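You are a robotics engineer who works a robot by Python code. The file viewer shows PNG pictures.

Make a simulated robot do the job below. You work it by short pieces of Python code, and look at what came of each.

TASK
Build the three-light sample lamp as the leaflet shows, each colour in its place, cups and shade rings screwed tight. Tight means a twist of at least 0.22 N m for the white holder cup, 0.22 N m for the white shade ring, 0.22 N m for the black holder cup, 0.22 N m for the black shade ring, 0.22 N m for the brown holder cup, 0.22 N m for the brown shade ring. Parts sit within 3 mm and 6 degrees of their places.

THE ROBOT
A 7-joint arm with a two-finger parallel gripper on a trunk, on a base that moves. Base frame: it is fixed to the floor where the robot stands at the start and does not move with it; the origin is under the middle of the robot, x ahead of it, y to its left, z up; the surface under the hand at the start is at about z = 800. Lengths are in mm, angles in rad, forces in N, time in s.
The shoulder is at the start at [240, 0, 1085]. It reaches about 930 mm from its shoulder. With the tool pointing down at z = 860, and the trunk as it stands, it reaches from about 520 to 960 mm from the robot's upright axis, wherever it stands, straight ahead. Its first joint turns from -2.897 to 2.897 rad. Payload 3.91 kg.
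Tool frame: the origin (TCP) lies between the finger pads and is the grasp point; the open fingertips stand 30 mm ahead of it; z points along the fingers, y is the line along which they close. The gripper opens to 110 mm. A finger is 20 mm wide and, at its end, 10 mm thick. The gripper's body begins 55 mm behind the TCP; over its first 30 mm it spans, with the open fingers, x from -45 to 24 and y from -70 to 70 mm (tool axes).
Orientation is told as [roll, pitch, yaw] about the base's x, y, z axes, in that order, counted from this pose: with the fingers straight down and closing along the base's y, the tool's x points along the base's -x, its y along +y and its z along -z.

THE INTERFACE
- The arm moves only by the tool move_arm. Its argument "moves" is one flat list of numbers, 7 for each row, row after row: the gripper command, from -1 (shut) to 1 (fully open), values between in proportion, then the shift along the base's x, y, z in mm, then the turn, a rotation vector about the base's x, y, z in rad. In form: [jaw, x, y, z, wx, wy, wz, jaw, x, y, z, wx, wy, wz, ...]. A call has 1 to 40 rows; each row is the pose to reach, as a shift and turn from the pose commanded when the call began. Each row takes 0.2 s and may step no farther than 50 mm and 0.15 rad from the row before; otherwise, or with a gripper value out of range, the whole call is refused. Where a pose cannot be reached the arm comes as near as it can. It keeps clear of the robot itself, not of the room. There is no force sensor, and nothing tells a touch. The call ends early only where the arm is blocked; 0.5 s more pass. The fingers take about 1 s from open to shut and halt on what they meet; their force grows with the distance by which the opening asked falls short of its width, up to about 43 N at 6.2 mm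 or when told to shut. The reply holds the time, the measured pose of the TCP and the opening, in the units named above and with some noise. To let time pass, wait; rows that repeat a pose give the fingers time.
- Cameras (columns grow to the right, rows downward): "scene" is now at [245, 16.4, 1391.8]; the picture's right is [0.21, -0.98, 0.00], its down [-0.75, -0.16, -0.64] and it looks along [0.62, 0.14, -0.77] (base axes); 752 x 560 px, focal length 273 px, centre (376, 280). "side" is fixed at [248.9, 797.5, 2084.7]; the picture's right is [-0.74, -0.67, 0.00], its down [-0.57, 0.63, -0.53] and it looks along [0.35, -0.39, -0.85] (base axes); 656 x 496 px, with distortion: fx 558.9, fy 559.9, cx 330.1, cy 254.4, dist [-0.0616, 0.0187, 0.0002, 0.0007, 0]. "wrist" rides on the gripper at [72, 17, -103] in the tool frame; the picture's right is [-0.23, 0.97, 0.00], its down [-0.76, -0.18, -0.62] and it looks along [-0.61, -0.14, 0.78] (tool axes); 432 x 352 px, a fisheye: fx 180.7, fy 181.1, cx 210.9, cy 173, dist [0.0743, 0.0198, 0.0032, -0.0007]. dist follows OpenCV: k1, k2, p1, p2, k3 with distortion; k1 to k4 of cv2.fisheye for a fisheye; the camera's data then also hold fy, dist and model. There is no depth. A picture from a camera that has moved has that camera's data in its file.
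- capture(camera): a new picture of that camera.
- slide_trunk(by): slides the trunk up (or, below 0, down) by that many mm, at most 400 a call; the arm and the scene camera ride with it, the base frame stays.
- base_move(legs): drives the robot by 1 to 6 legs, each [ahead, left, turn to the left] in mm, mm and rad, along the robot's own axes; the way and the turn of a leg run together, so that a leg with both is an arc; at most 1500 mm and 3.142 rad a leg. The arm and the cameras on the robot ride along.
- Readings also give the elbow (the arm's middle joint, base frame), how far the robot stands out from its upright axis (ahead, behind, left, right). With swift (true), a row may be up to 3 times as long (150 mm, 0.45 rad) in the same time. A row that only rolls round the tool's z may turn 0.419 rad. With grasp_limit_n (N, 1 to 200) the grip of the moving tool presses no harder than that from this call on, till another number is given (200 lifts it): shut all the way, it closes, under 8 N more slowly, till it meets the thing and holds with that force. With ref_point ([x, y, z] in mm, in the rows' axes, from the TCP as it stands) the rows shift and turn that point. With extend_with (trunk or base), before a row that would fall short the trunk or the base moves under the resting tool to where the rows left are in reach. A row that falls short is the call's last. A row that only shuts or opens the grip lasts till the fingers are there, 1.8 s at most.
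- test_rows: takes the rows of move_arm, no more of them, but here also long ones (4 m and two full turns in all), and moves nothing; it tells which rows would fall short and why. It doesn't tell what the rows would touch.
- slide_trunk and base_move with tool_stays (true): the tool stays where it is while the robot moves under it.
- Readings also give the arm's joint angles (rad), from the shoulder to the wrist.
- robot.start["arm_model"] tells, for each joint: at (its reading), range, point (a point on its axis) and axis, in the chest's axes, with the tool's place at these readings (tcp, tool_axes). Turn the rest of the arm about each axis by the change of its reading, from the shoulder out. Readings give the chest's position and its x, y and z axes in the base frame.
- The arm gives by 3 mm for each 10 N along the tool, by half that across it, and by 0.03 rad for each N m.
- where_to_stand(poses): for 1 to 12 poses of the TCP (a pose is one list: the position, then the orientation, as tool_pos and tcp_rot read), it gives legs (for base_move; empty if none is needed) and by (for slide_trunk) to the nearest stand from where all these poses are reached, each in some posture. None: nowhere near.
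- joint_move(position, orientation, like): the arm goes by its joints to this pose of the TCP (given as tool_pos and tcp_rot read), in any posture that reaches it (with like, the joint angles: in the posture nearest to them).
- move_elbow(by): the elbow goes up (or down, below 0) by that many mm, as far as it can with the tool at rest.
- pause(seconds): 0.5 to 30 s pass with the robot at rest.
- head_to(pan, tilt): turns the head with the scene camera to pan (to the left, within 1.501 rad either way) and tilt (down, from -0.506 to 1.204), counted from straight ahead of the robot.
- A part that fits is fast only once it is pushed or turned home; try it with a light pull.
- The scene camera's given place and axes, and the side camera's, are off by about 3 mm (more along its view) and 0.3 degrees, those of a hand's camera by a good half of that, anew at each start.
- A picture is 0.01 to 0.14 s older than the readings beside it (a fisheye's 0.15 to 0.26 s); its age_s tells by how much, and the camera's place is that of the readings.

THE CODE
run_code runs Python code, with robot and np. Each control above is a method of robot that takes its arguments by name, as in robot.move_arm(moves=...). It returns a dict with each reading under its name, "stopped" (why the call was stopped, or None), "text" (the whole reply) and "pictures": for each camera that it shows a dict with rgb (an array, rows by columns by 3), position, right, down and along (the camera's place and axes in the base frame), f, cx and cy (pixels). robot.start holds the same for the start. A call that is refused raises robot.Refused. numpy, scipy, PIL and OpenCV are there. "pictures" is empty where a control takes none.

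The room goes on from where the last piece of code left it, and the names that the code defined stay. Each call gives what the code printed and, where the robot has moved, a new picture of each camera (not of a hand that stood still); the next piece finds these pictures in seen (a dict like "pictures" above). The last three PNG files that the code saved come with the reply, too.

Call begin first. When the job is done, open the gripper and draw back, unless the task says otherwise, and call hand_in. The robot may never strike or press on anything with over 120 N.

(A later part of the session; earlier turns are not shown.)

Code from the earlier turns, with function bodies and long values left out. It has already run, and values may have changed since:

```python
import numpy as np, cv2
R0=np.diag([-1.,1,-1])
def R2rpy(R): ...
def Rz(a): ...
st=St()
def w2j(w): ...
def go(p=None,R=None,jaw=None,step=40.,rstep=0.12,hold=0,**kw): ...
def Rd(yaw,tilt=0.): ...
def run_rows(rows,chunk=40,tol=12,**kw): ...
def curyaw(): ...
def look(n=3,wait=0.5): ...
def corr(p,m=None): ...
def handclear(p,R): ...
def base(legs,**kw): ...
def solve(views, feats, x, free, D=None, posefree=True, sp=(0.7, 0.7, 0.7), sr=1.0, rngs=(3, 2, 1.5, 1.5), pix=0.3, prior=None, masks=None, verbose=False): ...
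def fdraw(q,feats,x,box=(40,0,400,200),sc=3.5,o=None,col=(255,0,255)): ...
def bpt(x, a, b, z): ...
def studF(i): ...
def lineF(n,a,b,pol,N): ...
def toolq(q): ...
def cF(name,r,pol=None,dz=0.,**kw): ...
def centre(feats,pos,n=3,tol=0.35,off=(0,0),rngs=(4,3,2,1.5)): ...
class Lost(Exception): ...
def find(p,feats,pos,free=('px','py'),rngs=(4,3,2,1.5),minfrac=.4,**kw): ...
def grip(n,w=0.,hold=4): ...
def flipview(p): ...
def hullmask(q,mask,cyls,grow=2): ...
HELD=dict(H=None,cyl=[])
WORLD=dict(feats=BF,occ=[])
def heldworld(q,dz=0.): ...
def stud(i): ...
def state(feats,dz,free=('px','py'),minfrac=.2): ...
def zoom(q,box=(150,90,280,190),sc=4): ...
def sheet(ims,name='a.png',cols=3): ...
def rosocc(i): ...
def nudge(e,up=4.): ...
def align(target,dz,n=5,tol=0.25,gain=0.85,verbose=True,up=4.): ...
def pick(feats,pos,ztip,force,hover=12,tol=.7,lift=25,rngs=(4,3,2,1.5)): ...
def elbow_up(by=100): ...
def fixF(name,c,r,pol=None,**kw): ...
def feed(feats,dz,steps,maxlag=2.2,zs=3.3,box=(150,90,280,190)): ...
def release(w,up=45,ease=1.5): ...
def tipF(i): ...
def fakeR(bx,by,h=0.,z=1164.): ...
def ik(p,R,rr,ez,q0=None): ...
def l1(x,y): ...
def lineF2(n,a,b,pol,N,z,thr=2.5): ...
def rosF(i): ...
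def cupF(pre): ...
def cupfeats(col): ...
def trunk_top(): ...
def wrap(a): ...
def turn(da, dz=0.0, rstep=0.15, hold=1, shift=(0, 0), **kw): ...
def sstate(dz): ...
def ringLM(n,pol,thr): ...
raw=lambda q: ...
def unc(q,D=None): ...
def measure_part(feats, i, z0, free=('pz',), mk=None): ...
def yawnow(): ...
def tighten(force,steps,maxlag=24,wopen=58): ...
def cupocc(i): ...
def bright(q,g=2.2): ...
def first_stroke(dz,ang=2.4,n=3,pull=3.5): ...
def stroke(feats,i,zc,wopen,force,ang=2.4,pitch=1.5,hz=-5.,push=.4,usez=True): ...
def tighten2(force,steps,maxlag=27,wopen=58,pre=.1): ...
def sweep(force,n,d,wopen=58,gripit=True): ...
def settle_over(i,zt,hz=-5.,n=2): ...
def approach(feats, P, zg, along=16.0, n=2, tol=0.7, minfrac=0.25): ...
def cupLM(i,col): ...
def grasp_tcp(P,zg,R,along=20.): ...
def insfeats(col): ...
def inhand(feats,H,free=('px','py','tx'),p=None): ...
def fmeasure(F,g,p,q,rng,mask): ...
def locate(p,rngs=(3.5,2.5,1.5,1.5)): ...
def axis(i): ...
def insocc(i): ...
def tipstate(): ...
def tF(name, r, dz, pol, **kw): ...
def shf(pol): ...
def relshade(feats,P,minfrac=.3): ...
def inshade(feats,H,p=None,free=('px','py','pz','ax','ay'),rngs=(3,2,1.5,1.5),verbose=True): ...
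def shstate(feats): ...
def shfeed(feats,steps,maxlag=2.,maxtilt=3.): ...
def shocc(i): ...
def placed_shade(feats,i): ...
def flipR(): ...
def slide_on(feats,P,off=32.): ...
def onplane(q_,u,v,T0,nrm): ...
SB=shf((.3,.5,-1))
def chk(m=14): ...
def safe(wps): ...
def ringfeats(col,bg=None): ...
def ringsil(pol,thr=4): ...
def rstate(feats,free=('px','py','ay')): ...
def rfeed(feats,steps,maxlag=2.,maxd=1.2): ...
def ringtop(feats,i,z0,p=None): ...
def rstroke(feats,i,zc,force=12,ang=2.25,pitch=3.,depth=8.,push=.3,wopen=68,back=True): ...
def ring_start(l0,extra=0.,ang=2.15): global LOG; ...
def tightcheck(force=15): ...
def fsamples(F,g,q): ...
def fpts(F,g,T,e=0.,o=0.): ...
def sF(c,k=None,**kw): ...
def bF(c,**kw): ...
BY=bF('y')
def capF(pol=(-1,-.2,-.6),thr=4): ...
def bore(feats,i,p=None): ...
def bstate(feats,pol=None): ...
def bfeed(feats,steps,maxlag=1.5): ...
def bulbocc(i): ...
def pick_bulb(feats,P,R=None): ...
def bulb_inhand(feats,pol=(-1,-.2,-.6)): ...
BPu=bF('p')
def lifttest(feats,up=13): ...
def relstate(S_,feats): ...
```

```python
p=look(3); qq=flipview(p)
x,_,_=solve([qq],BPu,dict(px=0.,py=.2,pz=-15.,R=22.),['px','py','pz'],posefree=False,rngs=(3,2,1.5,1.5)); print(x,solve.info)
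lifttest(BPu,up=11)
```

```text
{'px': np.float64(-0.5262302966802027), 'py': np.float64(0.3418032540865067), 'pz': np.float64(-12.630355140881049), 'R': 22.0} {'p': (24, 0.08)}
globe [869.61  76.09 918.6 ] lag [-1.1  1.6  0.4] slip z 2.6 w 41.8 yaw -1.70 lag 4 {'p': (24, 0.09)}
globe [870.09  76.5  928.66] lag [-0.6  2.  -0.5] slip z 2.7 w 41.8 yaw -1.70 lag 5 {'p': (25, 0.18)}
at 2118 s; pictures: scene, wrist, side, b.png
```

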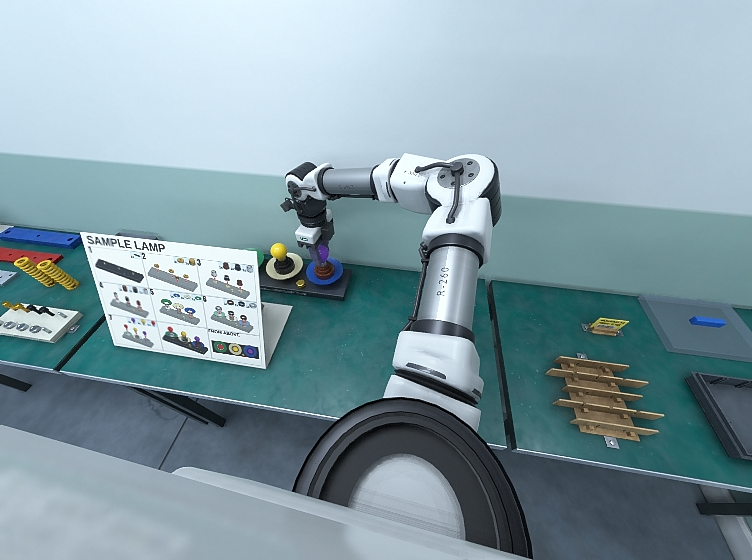

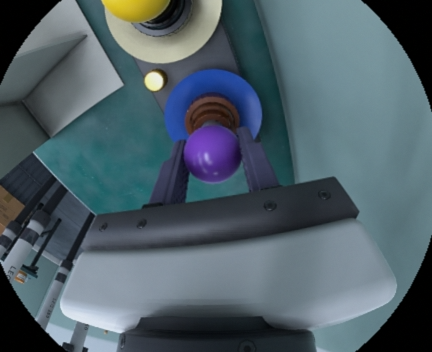

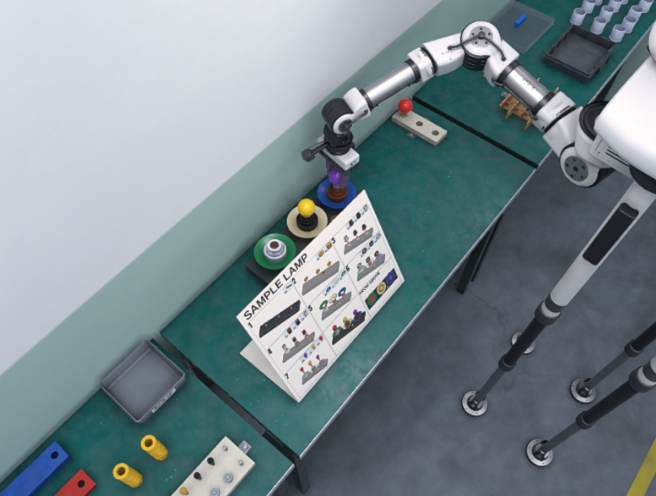

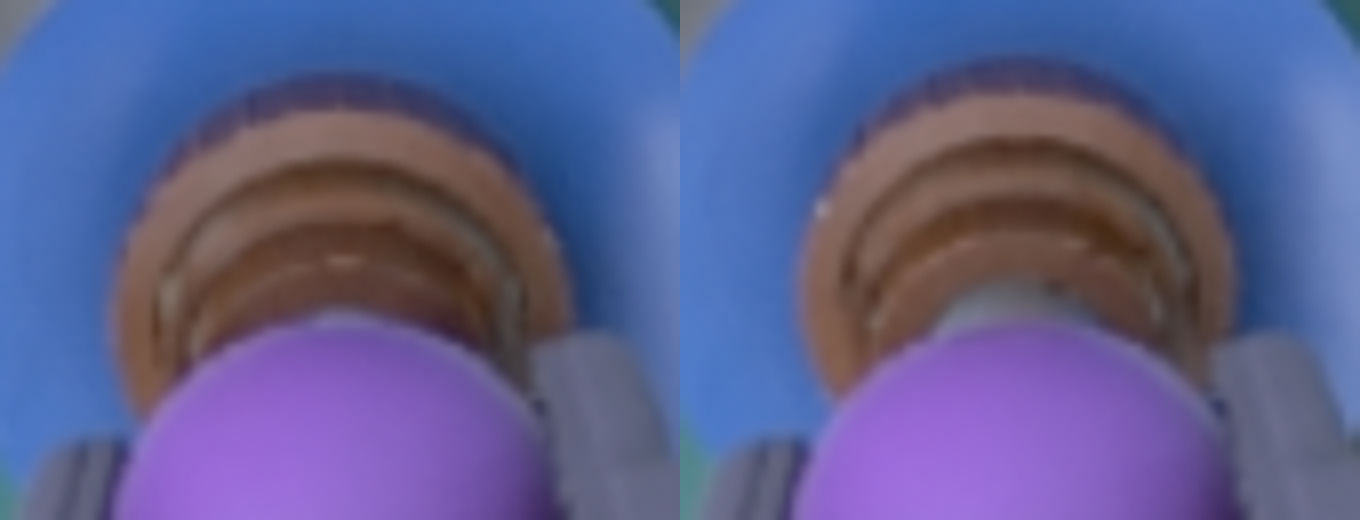

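```python
go(st.p+[0,0,-8.5],step=2.5,hold=1)
run_rows([(st.p,st.R,w2j(58))]*3); turn(.45-curyaw(),rstep=.3)
def regrip_bulb(feats,i,force,zc=920.6):
    HELD['H']=None
    for k in range(3):
        p=look(); q=locate(p); tp,tR=toolq(q); c=tp+tR@(R0@np.array([0,.2,-15.5])); e=np.r_[axis(i)[:2]-c[:2],zc-c[2]]; print('e',e)
        if np.linalg.norm(e)>7: raise Lost('far')
        if np.linalg.norm(e[:2])<.45 and abs(e[2])<1 or k==2: break
        t=st.p+e*[.85,.85,1]; run_rows([(t+[0,0,2],st.R,st.jaw)]*2+[(t,st.R,st.jaw)]*2)
    l0=tp[2]-st.p[2]
    grip(force,hold=3)
    x,_,_=solve([flipview(look())],feats,dict(px=0.,py=.2,pz=-15.5,R=22.),['px','py','pz'],posefree=False,rngs=(3,2,1.5,1.5)); print(x,solve.info,st.last['width'])
    HELD['H']=np.array([x['px'],x['py'],x['pz']]); return l0
l0=regrip_bulb(BPu,3,14)
relstate(SB,BPu)
go(st.p+[0,0,-3.8],step=2,hold=1); relstate(SB,BPu)
for k in range(8):
    turn(-.2,rstep=.07); relstate(SB,BPu)
    if wrap(st.last['tcp_rot'][2]-curyaw())*1e3>18: print('twist'); break
lifttest(BPu,up=14)
```

```text
e [-0.303  1.226 -3.   ]
e [ 0.586  0.149 -0.603]
e [-0.453 -1.296  2.485]
{'px': np.float64(-1.2882387330965215), 'py': np.float64(0.26501948849396834), 'pz': np.float64(-12.381229401897496), 'R': 22.0} {'p': (20, 0.12)} 42.0
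yaw 0.45 rim [ -0.23  -1.32 -71.41] globe in hand -12.38 | globe z 921.03 tcp z read 933.5 cmd 932.6 yawlag -0.3 w 42.0
yaw 0.45 rim [ -0.17  -1.11 -71.44] globe in hand -12.34 | globe z 921.10 tcp z read 933.7 cmd 928.8 yawlag -1.6 w 42.0
yaw 0.25 rim [ -0.05  -0.63 -70.45] globe in hand -11.30 | globe z 921.16 tcp z read 933.5 cmd 928.8 yawlag 4.4 w 41.9
yaw 0.05 rim [  0.12  -0.23 -70.63] globe in hand -11.41 | globe z 921.23 tcp z read 933.5 cmd 928.8 yawlag 5.5 w 41.4
yaw -0.15 rim [  0.22  -0.02 -70.51] globe in hand -11.24 | globe z 921.28 tcp z read 933.0 cmd 928.8 yawlag 1.8 w 41.8
yaw -0.35 rim [  0.3    0.14 -70.43] globe in hand -10.77 | globe z 921.66 tcp z read 932.9 cmd 928.8 yawlag 6.8 w 42.1
yaw -0.55 rim [  0.53   0.62 -70.78] globe in hand -10.45 | globe z 922.33 tcp z read 932.3 cmd 928.8 yawlag 4.1 w 42.2
yaw -0.75 rim [  0.65   0.85 -70.71] globe in hand -10.03 | globe z 922.68 tcp z read 932.2 cmd 928.8 yawlag 1.0 w 42.3
yaw -0.95 rim [  0.56   0.92 -70.69] globe in hand -9.87 | globe z 922.82 tcp z read 932.2 cmd 928.8 yawlag 4.9 w 42.3
yaw -1.15 rim [  0.54   0.97 -70.7 ] globe in hand -9.52 | globe z 923.18 tcp z read 932.2 cmd 928.8 yawlag 2.5 w 42.5
globe [869.07  76.83 919.37] lag [-1.1  1.6  3. ] slip z 2.8 w 42.5 yaw -1.15 lag 3 {'p': (24, 0.18)}
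globe [869.37  77.23 930.56] lag [-0.8  2.   0.2] slip z 2.8 w 42.5 yaw -1.15 lag 3 {'p': (24, 0.23)}
at 2145 s; pictures: scene, wrist, side, b.png
```

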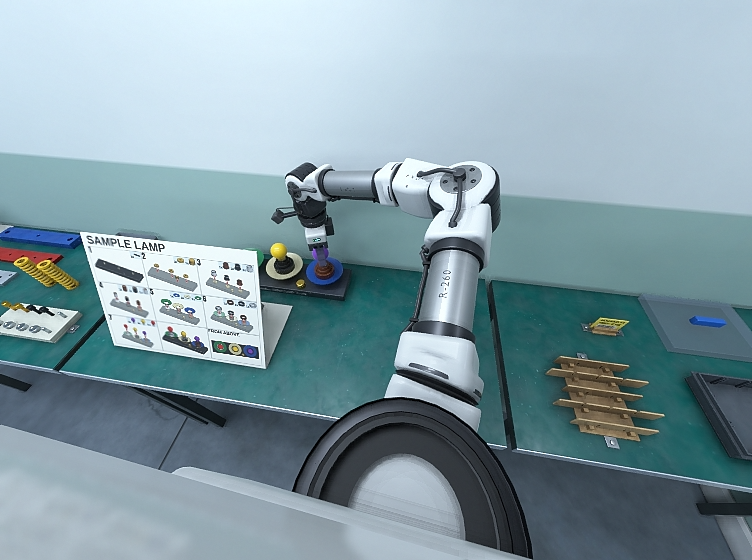

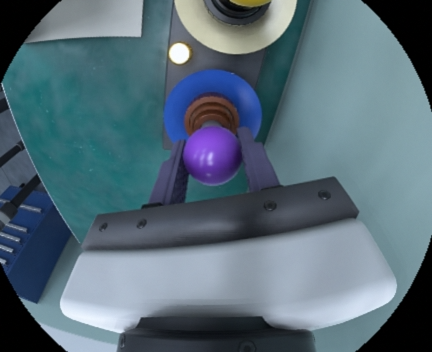

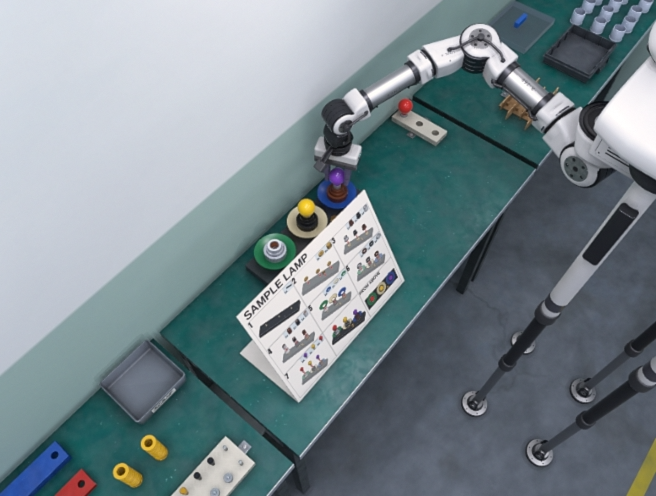

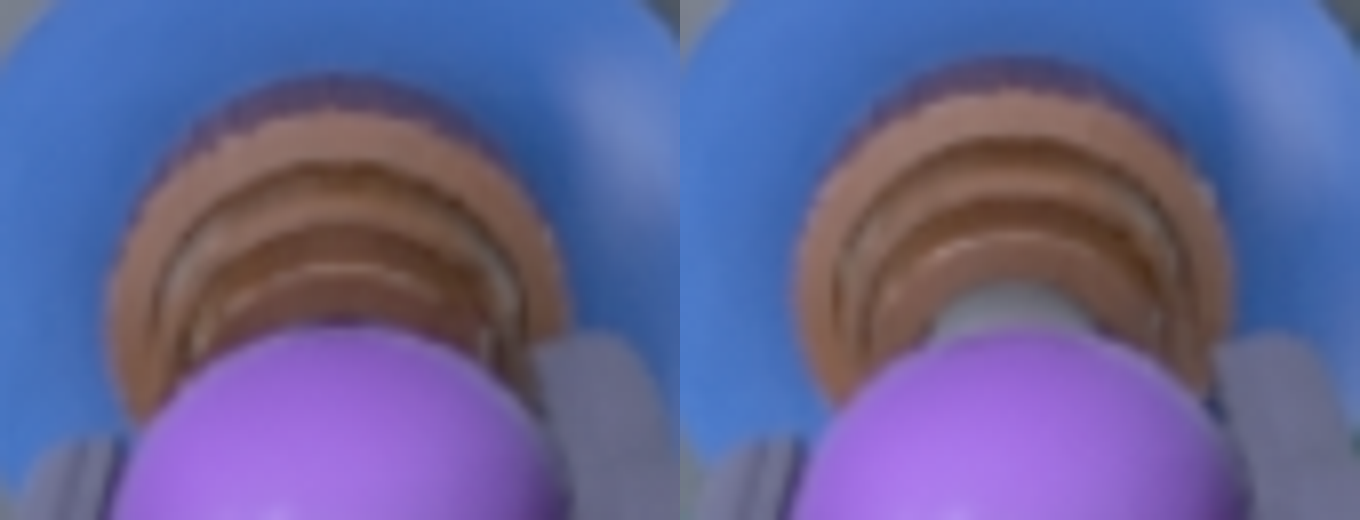

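```python
HELD['H']=HELD['H']+[0,0,2.8]
go(st.p+[0,0,-8],step=2.5,hold=1)
q,W,l,l0=bfeed(BPu,[1.5,1,1,1,1,1],maxlag=1.5)
go(st.p+[0,0,1.2],hold=1)
run_rows([(st.p,st.R,w2j(60))]*3); HELD['H']=None
go(st.p+[0,0,50],step=12); go([868,75,1000],Rd(0),step=20)
WORLD['occ']+=bulbocc(3)
bx,by,bh=st.last['robot x, y, heading']; d=Rz(-bh)@np.array([126-bx,71-by,0])
base([[d[0],d[1],0]],tool_stays=True); trunk_top(); elbow_up(60)
a=axis(2); go([a[0]+1,a[1],1000],step=25,hold=1); chk()
go([a[0]+1,a[1],937],step=12,hold=1)
WORLD['occ']=[o for o in WORLD['occ']]
l0=regrip_bulb(BY,2,8)
lifttest(BY,up=11)
```

```text
globe [869.42  77.11 925.73] lag [-0.7  1.9  0.5] slip z 0.0 w 42.5 yaw -1.15 lag 3 {'p': (24, 0.21)}
globe [869.27  77.45 923.97] lag [-0.9  2.2  0.3] slip z 0.0 w 42.5 yaw -1.15 lag 3 {'p': (24, 0.21)}
globe [868.4   77.02 923.29] lag [-1.7  1.8  0.6] slip z 0.0 w 42.5 yaw -1.15 lag 3 {'p': (24, 0.19)}
globe [869.33  77.18 921.82] lag [-0.8  2.   0.1] slip z -0.0 w 42.5 yaw -1.15 lag 3 {'p': (24, 0.19)}
globe [869.06  76.74 921.88] lag [-1.1  1.5  1.2] slip z 0.0 w 42.5 yaw -1.15 lag 3 {'p': (24, 0.2)}
globe [869.05  76.71 921.94] lag [-1.1  1.5  2.2] slip z 0.0 w 42.5 yaw -1.15 lag 3 {'p': (24, 0.18)}
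  resistance
base [127.4, 66.6, -0.021] None
elbow [611.2, -155.0, 1312.3] None
{'upper': 236, 'fore': 121, 'hand': (42, 30), 'elbwall': 231}
e [-0.137 -0.606 -2.237]
e [ 0.625  0.821 -0.245]
e [-0.209 -0.585  0.18 ]
{'px': np.float64(0.6521527821511793), 'py': np.float64(0.0875312581431577), 'pz': np.float64(-15.596805838652516), 'R': 22.0} {'y': (27, 0.11)} 42.6
globe [867.36 200.12 920.29] lag [-1.2  0.2  1.4] slip z 0.0 w 42.6 yaw -0.00 lag 0 {'y': (27, 0.12)}
globe [867.44 200.19 930.46] lag [-1.1  0.2  0.5] slip z -0.0 w 42.6 yaw -0.00 lag -0 {'y': (27, 0.12)}
at 2176 s; pictures: scene, wrist, side, a.png, b.png
```

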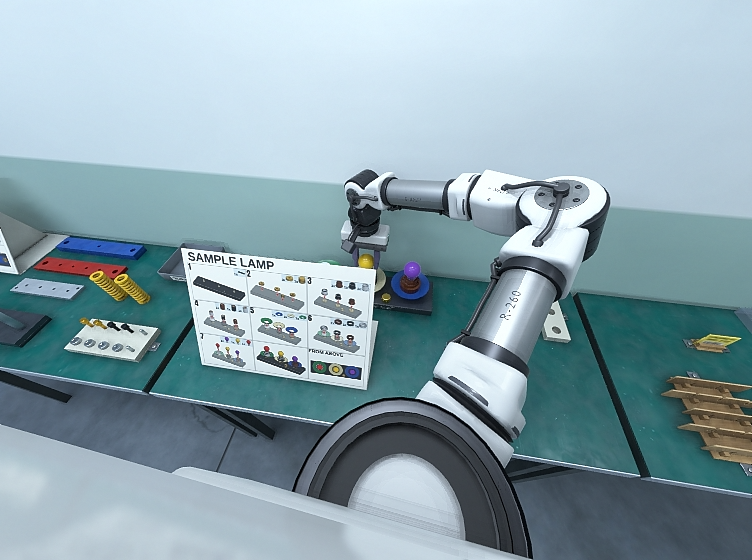

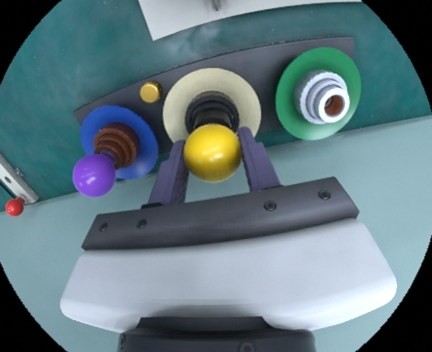

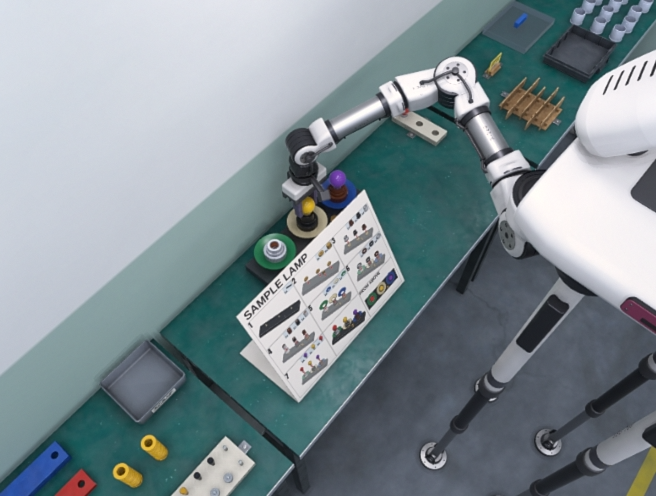

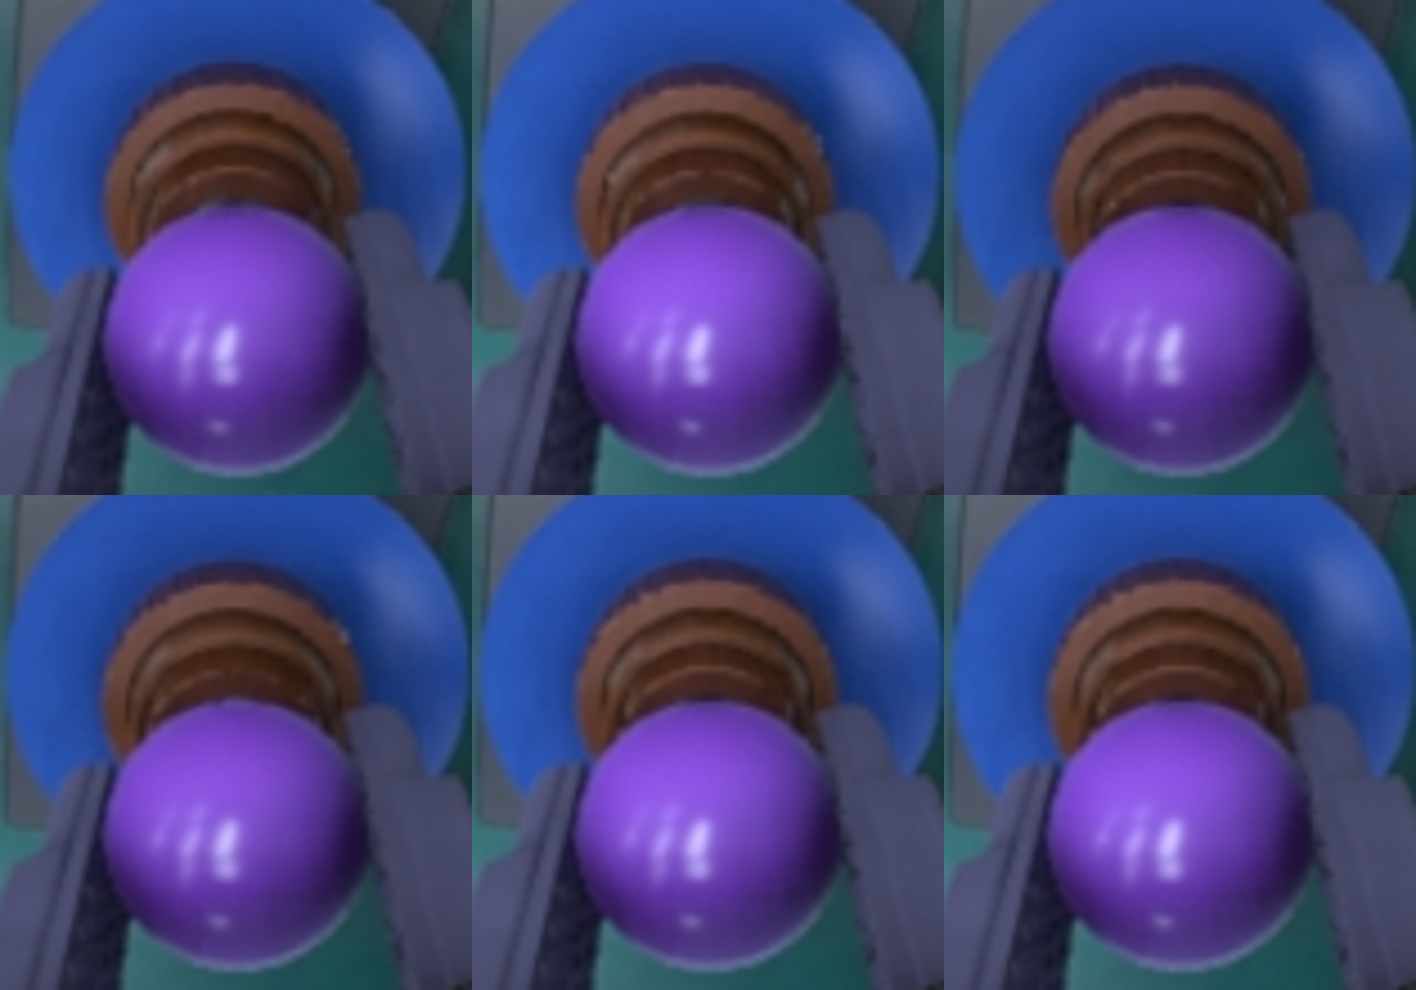

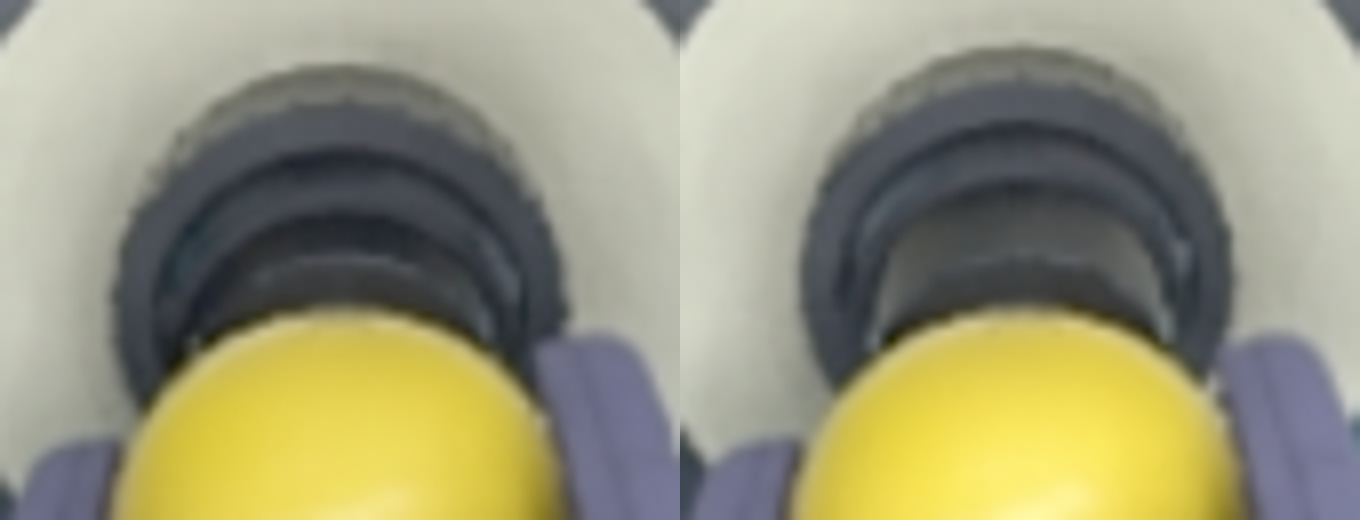

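```python
go(st.p+[0,0,-7],step=2.5,hold=1)
q,W,l,l0=bfeed(BY,[1.5,1,1,1,1,1],maxlag=1.5)
go(st.p+[0,0,1.2],hold=1)
run_rows([(st.p,st.R,w2j(60))]*3); HELD['H']=None
go(st.p+[0,0,62],step=12)
def tippress(feats,i,maxlag=9.5,steps=(2,1.5,1,1,1,1,1,1,1,1,1,1,1,1,1)):
    a=axis(i); go([a[0]+1.5,a[1],1000],Rd(0),step=25,hold=1); run_rows([(st.p,st.R,w2j(0))]*4,grasp_limit_n=10); chk()
    go([a[0]+1.5,a[1],978.5],step=10,hold=1)
    q,tp=tipstate(); e=a[:2]-(tp+30*toolq(q)[1][:,2])[:2]
    if np.linalg.norm(e)>.6: nudge(e,2); q,tp=tipstate()
    l0=tp[2]-st.p[2]
    for d in steps:
        go(st.p+[0,0,-d],step=2,hold=1); q,tp=tipstate()
        if tp[2]-st.p[2]-l0>maxlag: break
    go(st.p+[0,0,tp[2]-st.p[2]-l0-1],step=2,hold=1); q,tp=tipstate()
    go([st.p[0],st.p[1],1000],step=10,hold=1)
tippress(BPu,3,maxlag=8.5)
```

```text
globe [866.97 200.52 923.98] lag [-1.6  0.6  1.1] slip z 0.0 w 42.6 yaw -0.00 lag 0 {'y': (27, 0.11)}
globe [867.1  200.23 922.59] lag [-1.4  0.3  1.2] slip z 0.0 w 42.6 yaw -0.00 lag 0 {'y': (27, 0.13)}
globe [867.24 200.33 921.22] lag [-1.3  0.4  0.8] slip z -0.0 w 42.6 yaw -0.00 lag 1 {'y': (27, 0.09)}
globe [867.09 200.31 920.12] lag [-1.5  0.4  0.7] slip z -0.0 w 42.6 yaw -0.00 lag 0 {'y': (27, 0.11)}
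globe [867.02 200.35 920.13] lag [-1.5  0.4  1.7] slip z -0.0 w 42.6 yaw -0.00 lag 0 {'y': (27, 0.12)}
globe [867.03 200.33 920.08] lag [-1.5  0.4  2.7] slip z -0.0 w 42.6 yaw -0.00 lag 0 {'y': (27, 0.08)}
  resistance
{'upper': 281, 'fore': 151, 'hand': (55, 31), 'elbwall': 288}
tip [871.09  75.09 949.56] lag [-0.3  0.2  1.1]
tip [868.8   75.37 949.09] lag [-1.4  0.7  0.6]
tip [868.88  75.49 947.84] lag [-1.3  0.9  1.3]
tip [869.06  75.38 946.25] lag [-1.1  0.8  1.3]
tip [868.88  75.42 945.22] lag [-1.3  0.8  1.2]
tip [868.8   75.11 944.27] lag [-1.4  0.5  1.3]
tip [868.78  75.11 944.23] lag [-1.5  0.5  2.2]
tip [868.9   75.25 944.24] lag [-1.3  0.6  3.2]
tip [868.71  75.44 944.13] lag [-1.5  0.8  4.1]
tip [868.66  75.48 944.16] lag [-1.6  0.9  5.2]
tip [868.72  75.29 944.15] lag [-1.5  0.6  6.1]
tip [868.77  75.46 944.17] lag [-1.5  0.8  7.2]
tip [868.85  75.33 944.17] lag [-1.4  0.6  8.2]
tip [868.81  75.61 944.05] lag [-1.5  1.   9.1]
tip [868.82  75.62 944.08] lag [-1.5  1.  10.1]
tip [868.89  75.53 944.24] lag [-1.3  0.9  1.8]
at 2211 s; pictures: scene, wrist, side, a.png
```

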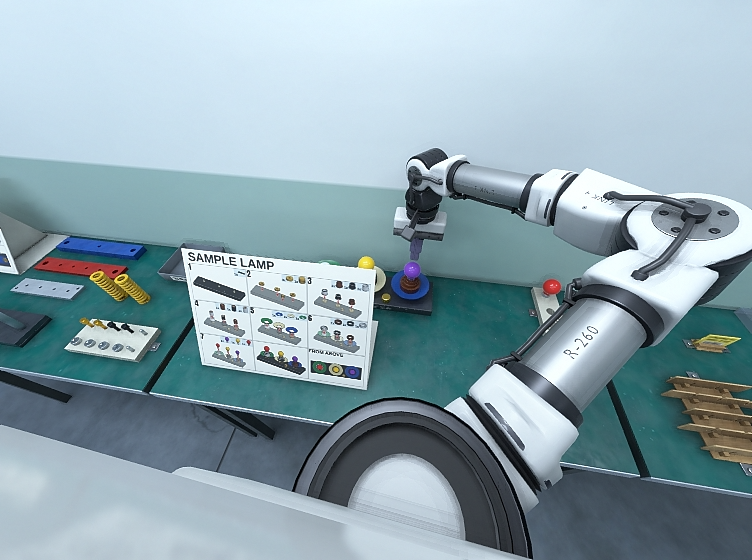

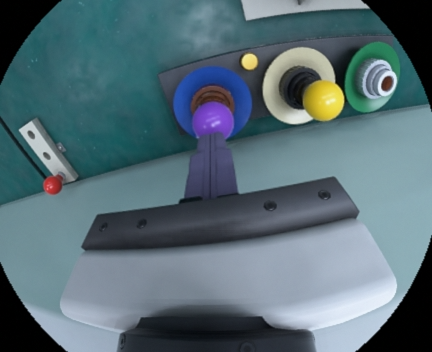

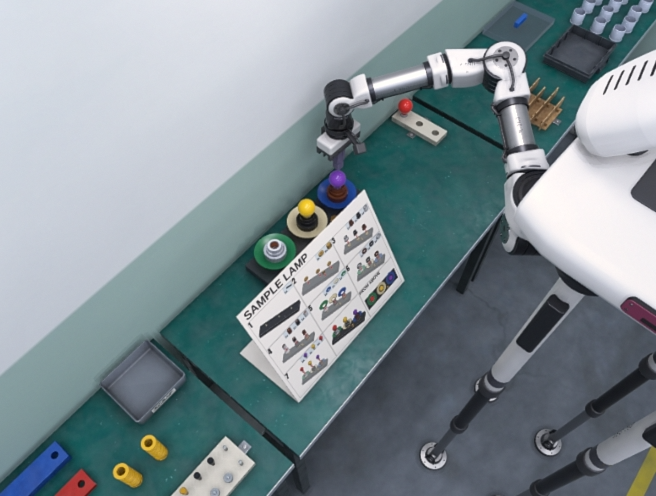

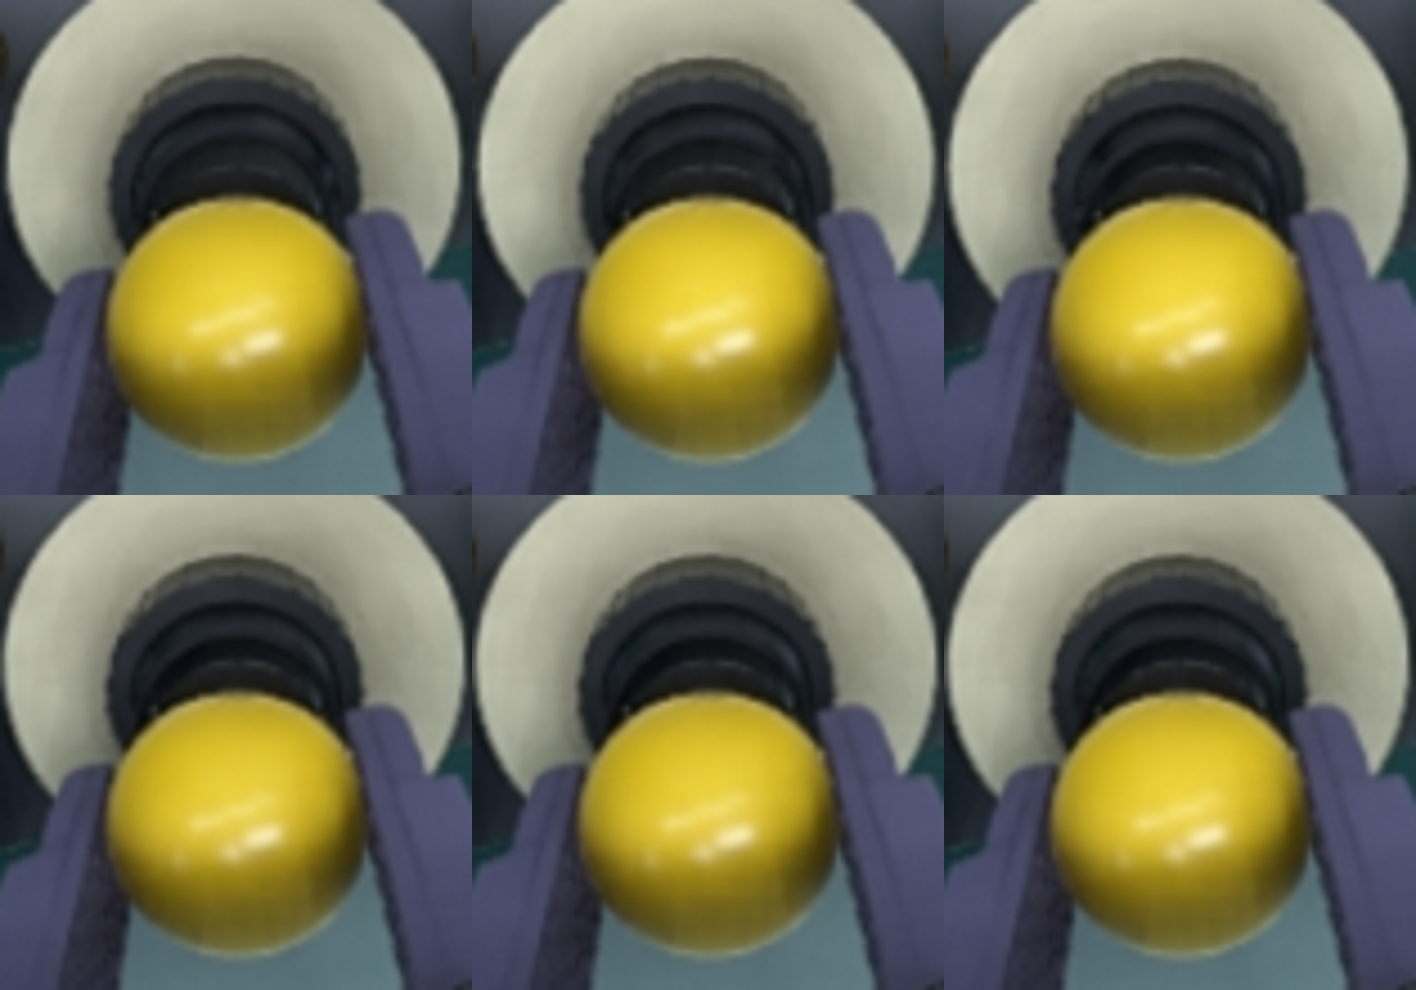

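```python
run_rows([(st.p,st.R,w2j(60))]*4,grasp_limit_n=10)
a=axis(3); go([a[0]+1,a[1],937],step=12,hold=1)
l0=regrip_bulb(BPu,3,8)
ims=[]
q,W,l,s=bstate(BPu); ims.append(zoom(bright(q,1.5),(170,85,255,150),6))
for d in(1,1,1,1,1,1,5):
    go(st.p+[0,0,d],step=2,hold=1); q,W,l,s=bstate(BPu); ims.append(zoom(bright(q,1.5),(170,85,255,150),6))
    if l[2]-l0<-3.5: break
sheet([ims[0]]+ims[-5:])
```

```text
e [ 0.197 -0.52  -1.47 ]
e [ 0.323 -0.495 -0.237]
e [ 0.163  0.513 -0.18 ]
{'px': np.float64(-0.9268283747325049), 'py': np.float64(0.5661032744039947), 'pz': np.float64(-13.993082837834212), 'R': 22.0} {'p': (15, 0.06)} 41.9
globe [868.79  75.52 922.27] lag [-1.6  0.9  1. ] slip z -0.1 w 41.9 yaw 0.00 lag -1 {'p': (18, 0.08)}
globe [868.81  75.53 922.32] lag [-1.6  1.   0. ] slip z -0.0 w 41.9 yaw 0.00 lag -1 {'p': (20, 0.07)}
globe [868.84  75.62 922.37] lag [-1.6  1.1 -0.9] slip z -0.1 w 41.9 yaw 0.00 lag -1 {'p': (19, 0.06)}
globe [868.05  75.41 924.41] lag [-2.4  0.9  0.1] slip z 0.0 w 41.9 yaw 0.00 lag -0 {'p': (19, 0.09)}
globe [868.23  75.35 925.16] lag [-2.2  0.8 -0.1] slip z 0.1 w 41.9 yaw 0.00 lag 0 {'p': (17, 0.09)}
globe [868.22  75.34 926.25] lag [-2.2  0.8 -0. ] slip z 0.1 w 41.9 yaw 0.00 lag 0 {'p': (19, 0.08)}
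globe [868.17  75.45 927.46] lag [-2.3  0.9  0.2] slip z 0.0 w 41.9 yaw 0.00 lag -0 {'p': (18, 0.13)}
globe [868.47  74.77 932.64] lag [-1.9  0.2  0.3] slip z 0.1 w 41.9 yaw 0.00 lag -0 {'p': (19, 0.13)}
at 2230 s; pictures: scene, wrist, side, a.png
```

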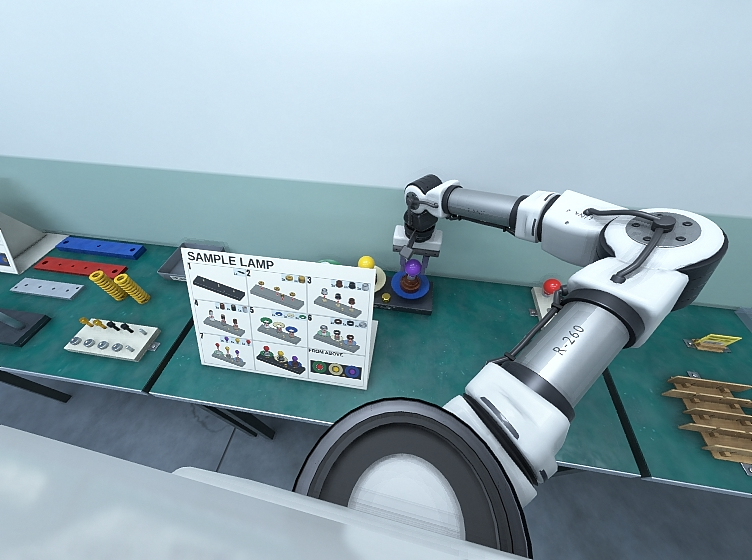

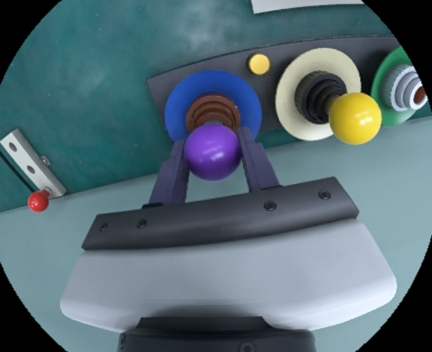

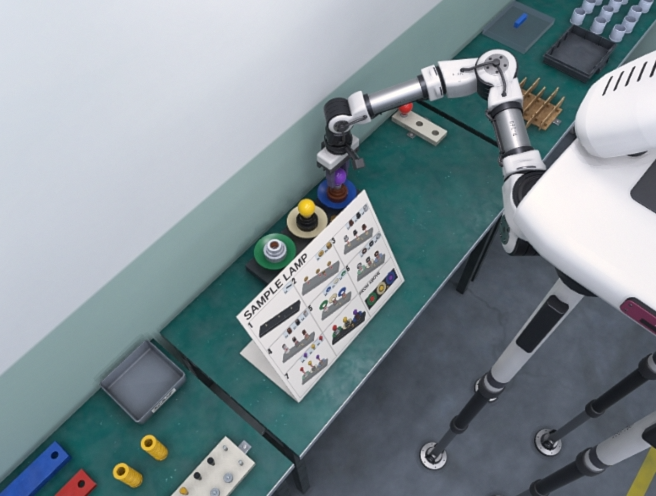

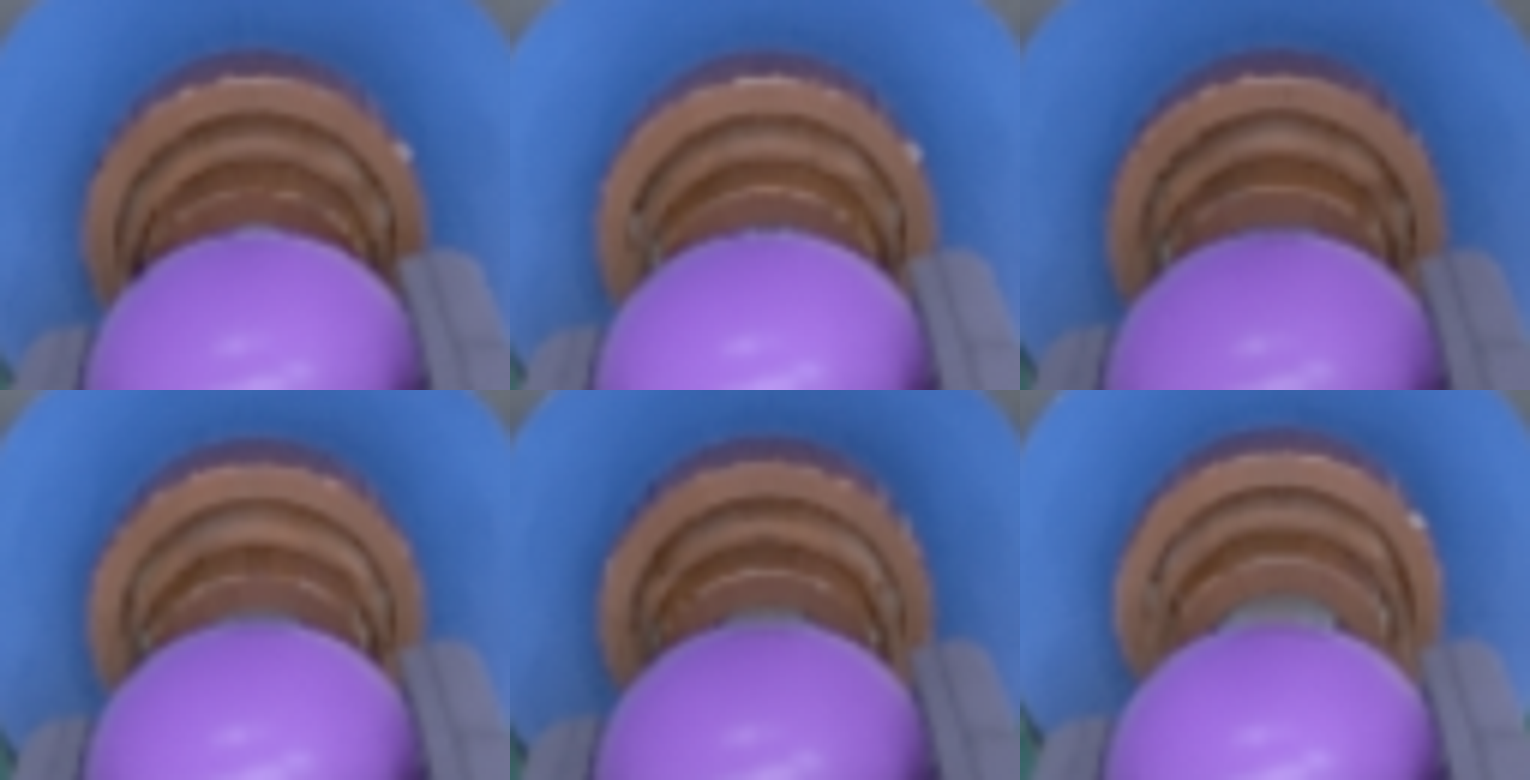

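```python
go(st.p+[.6,0,-7],step=2.5,hold=1)
q,W,l,l0=bfeed(BPu,[1.5,1,1,.7,.7,.7,.7,.7,.7,.7],maxlag=2.6)
go(st.p+[0,0,2.3],hold=1); q,W,l,s=bstate(BPu)
run_rows([(st.p,st.R,w2j(60))]*3); HELD['H']=None
go(st.p+[0,0,65],step=12)
a=axis(1); go([866,200,1002],step=30); go([a[0]+1,a[1],1000],step=30,hold=1,jaw=w2j(52)); elbow_up(80); chk()
go([a[0]+1,a[1],935],step=15,hold=1); chk()
print(handclear(np.array([a[0],a[1],912]),Rd(0)))
```

```text
globe [868.36  74.81 925.02] lag [-2.7  0.2 -0.3] slip z 0.1 w 41.9 yaw 0.00 lag -1 {'p': (18, 0.08)}
globe [869.34  75.2  923.99] lag [-1.7  0.6  0.2] slip z 0.0 w 41.9 yaw 0.00 lag 0 {'p': (18, 0.07)}
globe [869.33  75.13 922.79] lag [-1.7  0.5 -0. ] slip z 0.0 w 41.9 yaw 0.00 lag 0 {'p': (18, 0.06)}
globe [869.27  75.27 921.8 ] lag [-1.7  0.7  0. ] slip z -0.0 w 41.9 yaw 0.00 lag -1 {'p': (20, 0.05)}
globe [868.76  75.6  922.38] lag [-2.3  1.   1.3] slip z -0.1 w 41.9 yaw 0.00 lag 0 {'p': (19, 0.06)}
globe [868.84  75.55 922.38] lag [-2.2  1.   2. ] slip z -0.1 w 41.9 yaw 0.00 lag 0 {'p': (19, 0.05)}
globe [868.84  75.55 922.35] lag [-2.2  1.   2.7] slip z -0.0 w 41.9 yaw 0.00 lag 0 {'p': (19, 0.07)}
  resistance
globe [868.88  75.62 922.43] lag [-2.1  1.1  0.4] slip z -0.0 w 41.9 yaw 0.00 lag 0 {'p': (17, 0.05)}
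elbow [680.1, 47.6, 1343.8] None
{'upper': 213, 'fore': 134, 'hand': (44, 29), 'elbwall': 215}
{'upper': 162, 'fore': 84, 'hand': (41, 29), 'elbwall': 187}
(43, 29)
at 2247 s; pictures: scene, wrist, side, a.png
```

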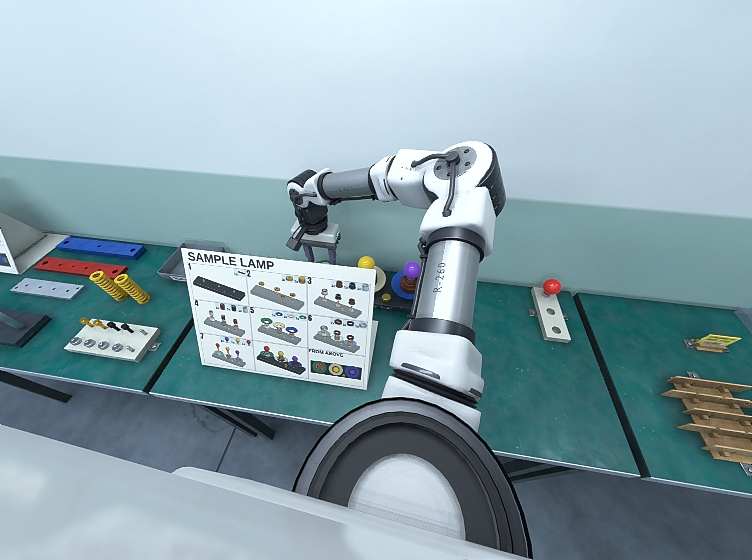

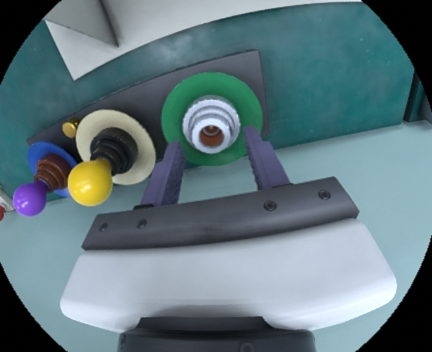

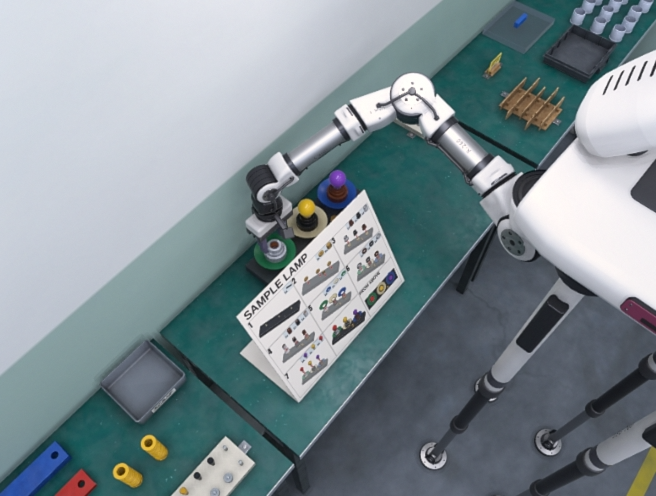

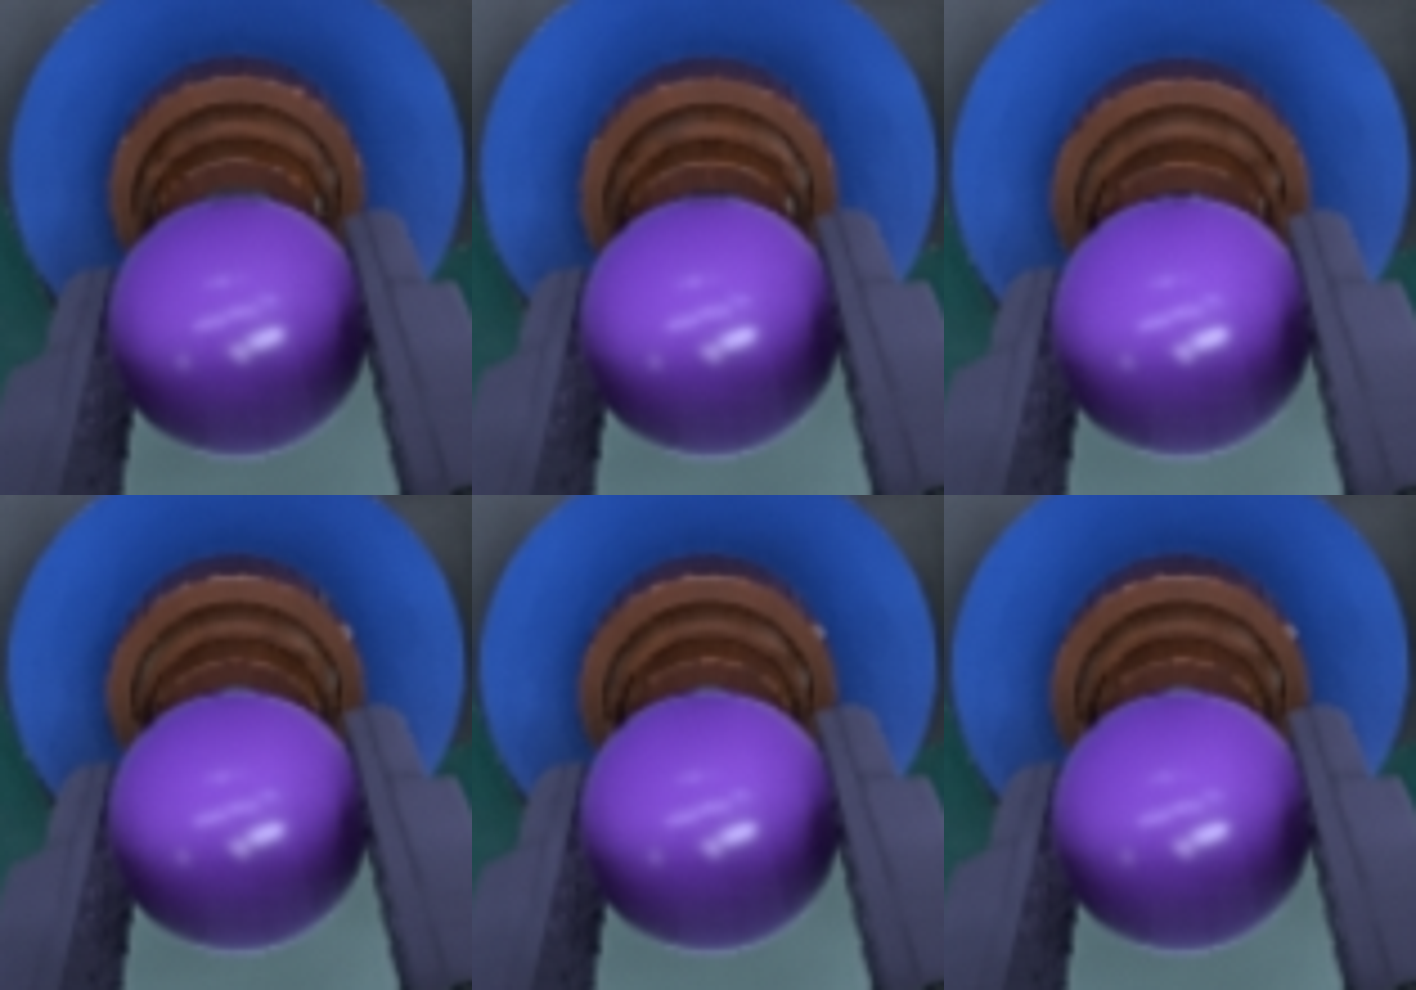

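```python
def over_insert(i,zt=890.6,hz=-21.5):
    HELD['H']=None
    for k in range(3):
        q=locate(look()); tp,tR=toolq(q); c=tp+tR@(R0@np.array([0,.3,hz])); e=np.r_[axis(i)[:2]-c[:2],zt-c[2]]; print('e',e)
        if np.linalg.norm(e[:2])>5: raise Lost('far')
        if np.linalg.norm(e[:2])<.5 and abs(e[2])<.8 or k==2: break
        t=st.p+e*[.85,.85,1]
        if abs(e[2])>4: go(t,step=8,hold=1)
        else: run_rows([(t+[0,0,2],st.R,st.jaw)]*2+[(t,st.R,st.jaw)]*2)
    HELD.update(H=np.array([0,.3,hz]),cyl=[(0,-20,18.5,18.5)])
def istate():
    p=look(); q=locate(p); tp,tR=toolq(q); W=heldworld(q,0)
    x,_,_=solve([flipview(p)],[cF('ii',11.3,(.5,1,1),N=30,maxr=2.5,thr=8)],dict(px=0,py=.3,pz=HELD['H'][2],dr=0.),['px','py'],posefree=False,rngs=(2.5,1.5,1.5))
    print('top',np.round(W,2),'lag',np.round(tp-st.p,1),'in hand %.2f %.2f'%(x['px'],x['py']),'w',p['w'],'yawlag %.0f'%(wrap(R2rpy(tR)[2]-curyaw())*1e3)); return q,W,tp-st.p
over_insert(1)
grip(12,hold=3); q,W0,l0=istate()
for d in(1,1,1,1,1):
    go(st.p+[0,0,d],step=2,hold=1); q,W,l=istate()
    if l[2]-l0[2]<-3.5 or W[2]-W0[2]>2.5: break
```

```text
e [  1.087  -1.975 -22.751]
e [0.13  0.731 0.638]
e [ 0.033  0.964 -0.785]
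top [862.61 324.04 891.45] lag [-2.1  0.3  0.1] in hand -0.37 0.94 w 35.5 yawlag -2
top [862.54 324.02 892.33] lag [-2.2  0.3 -0.1] in hand -0.36 0.95 w 35.5 yawlag -2
top [862.58 324.03 893.23] lag [-2.1  0.3 -0.2] in hand -0.36 0.94 w 35.5 yawlag -1
top [862.57 324.04 894.1 ] lag [-2.2  0.3 -0.3] in hand -0.35 0.97 w 35.5 yawlag -1
at 2257 s; pictures: scene, wrist, side
```

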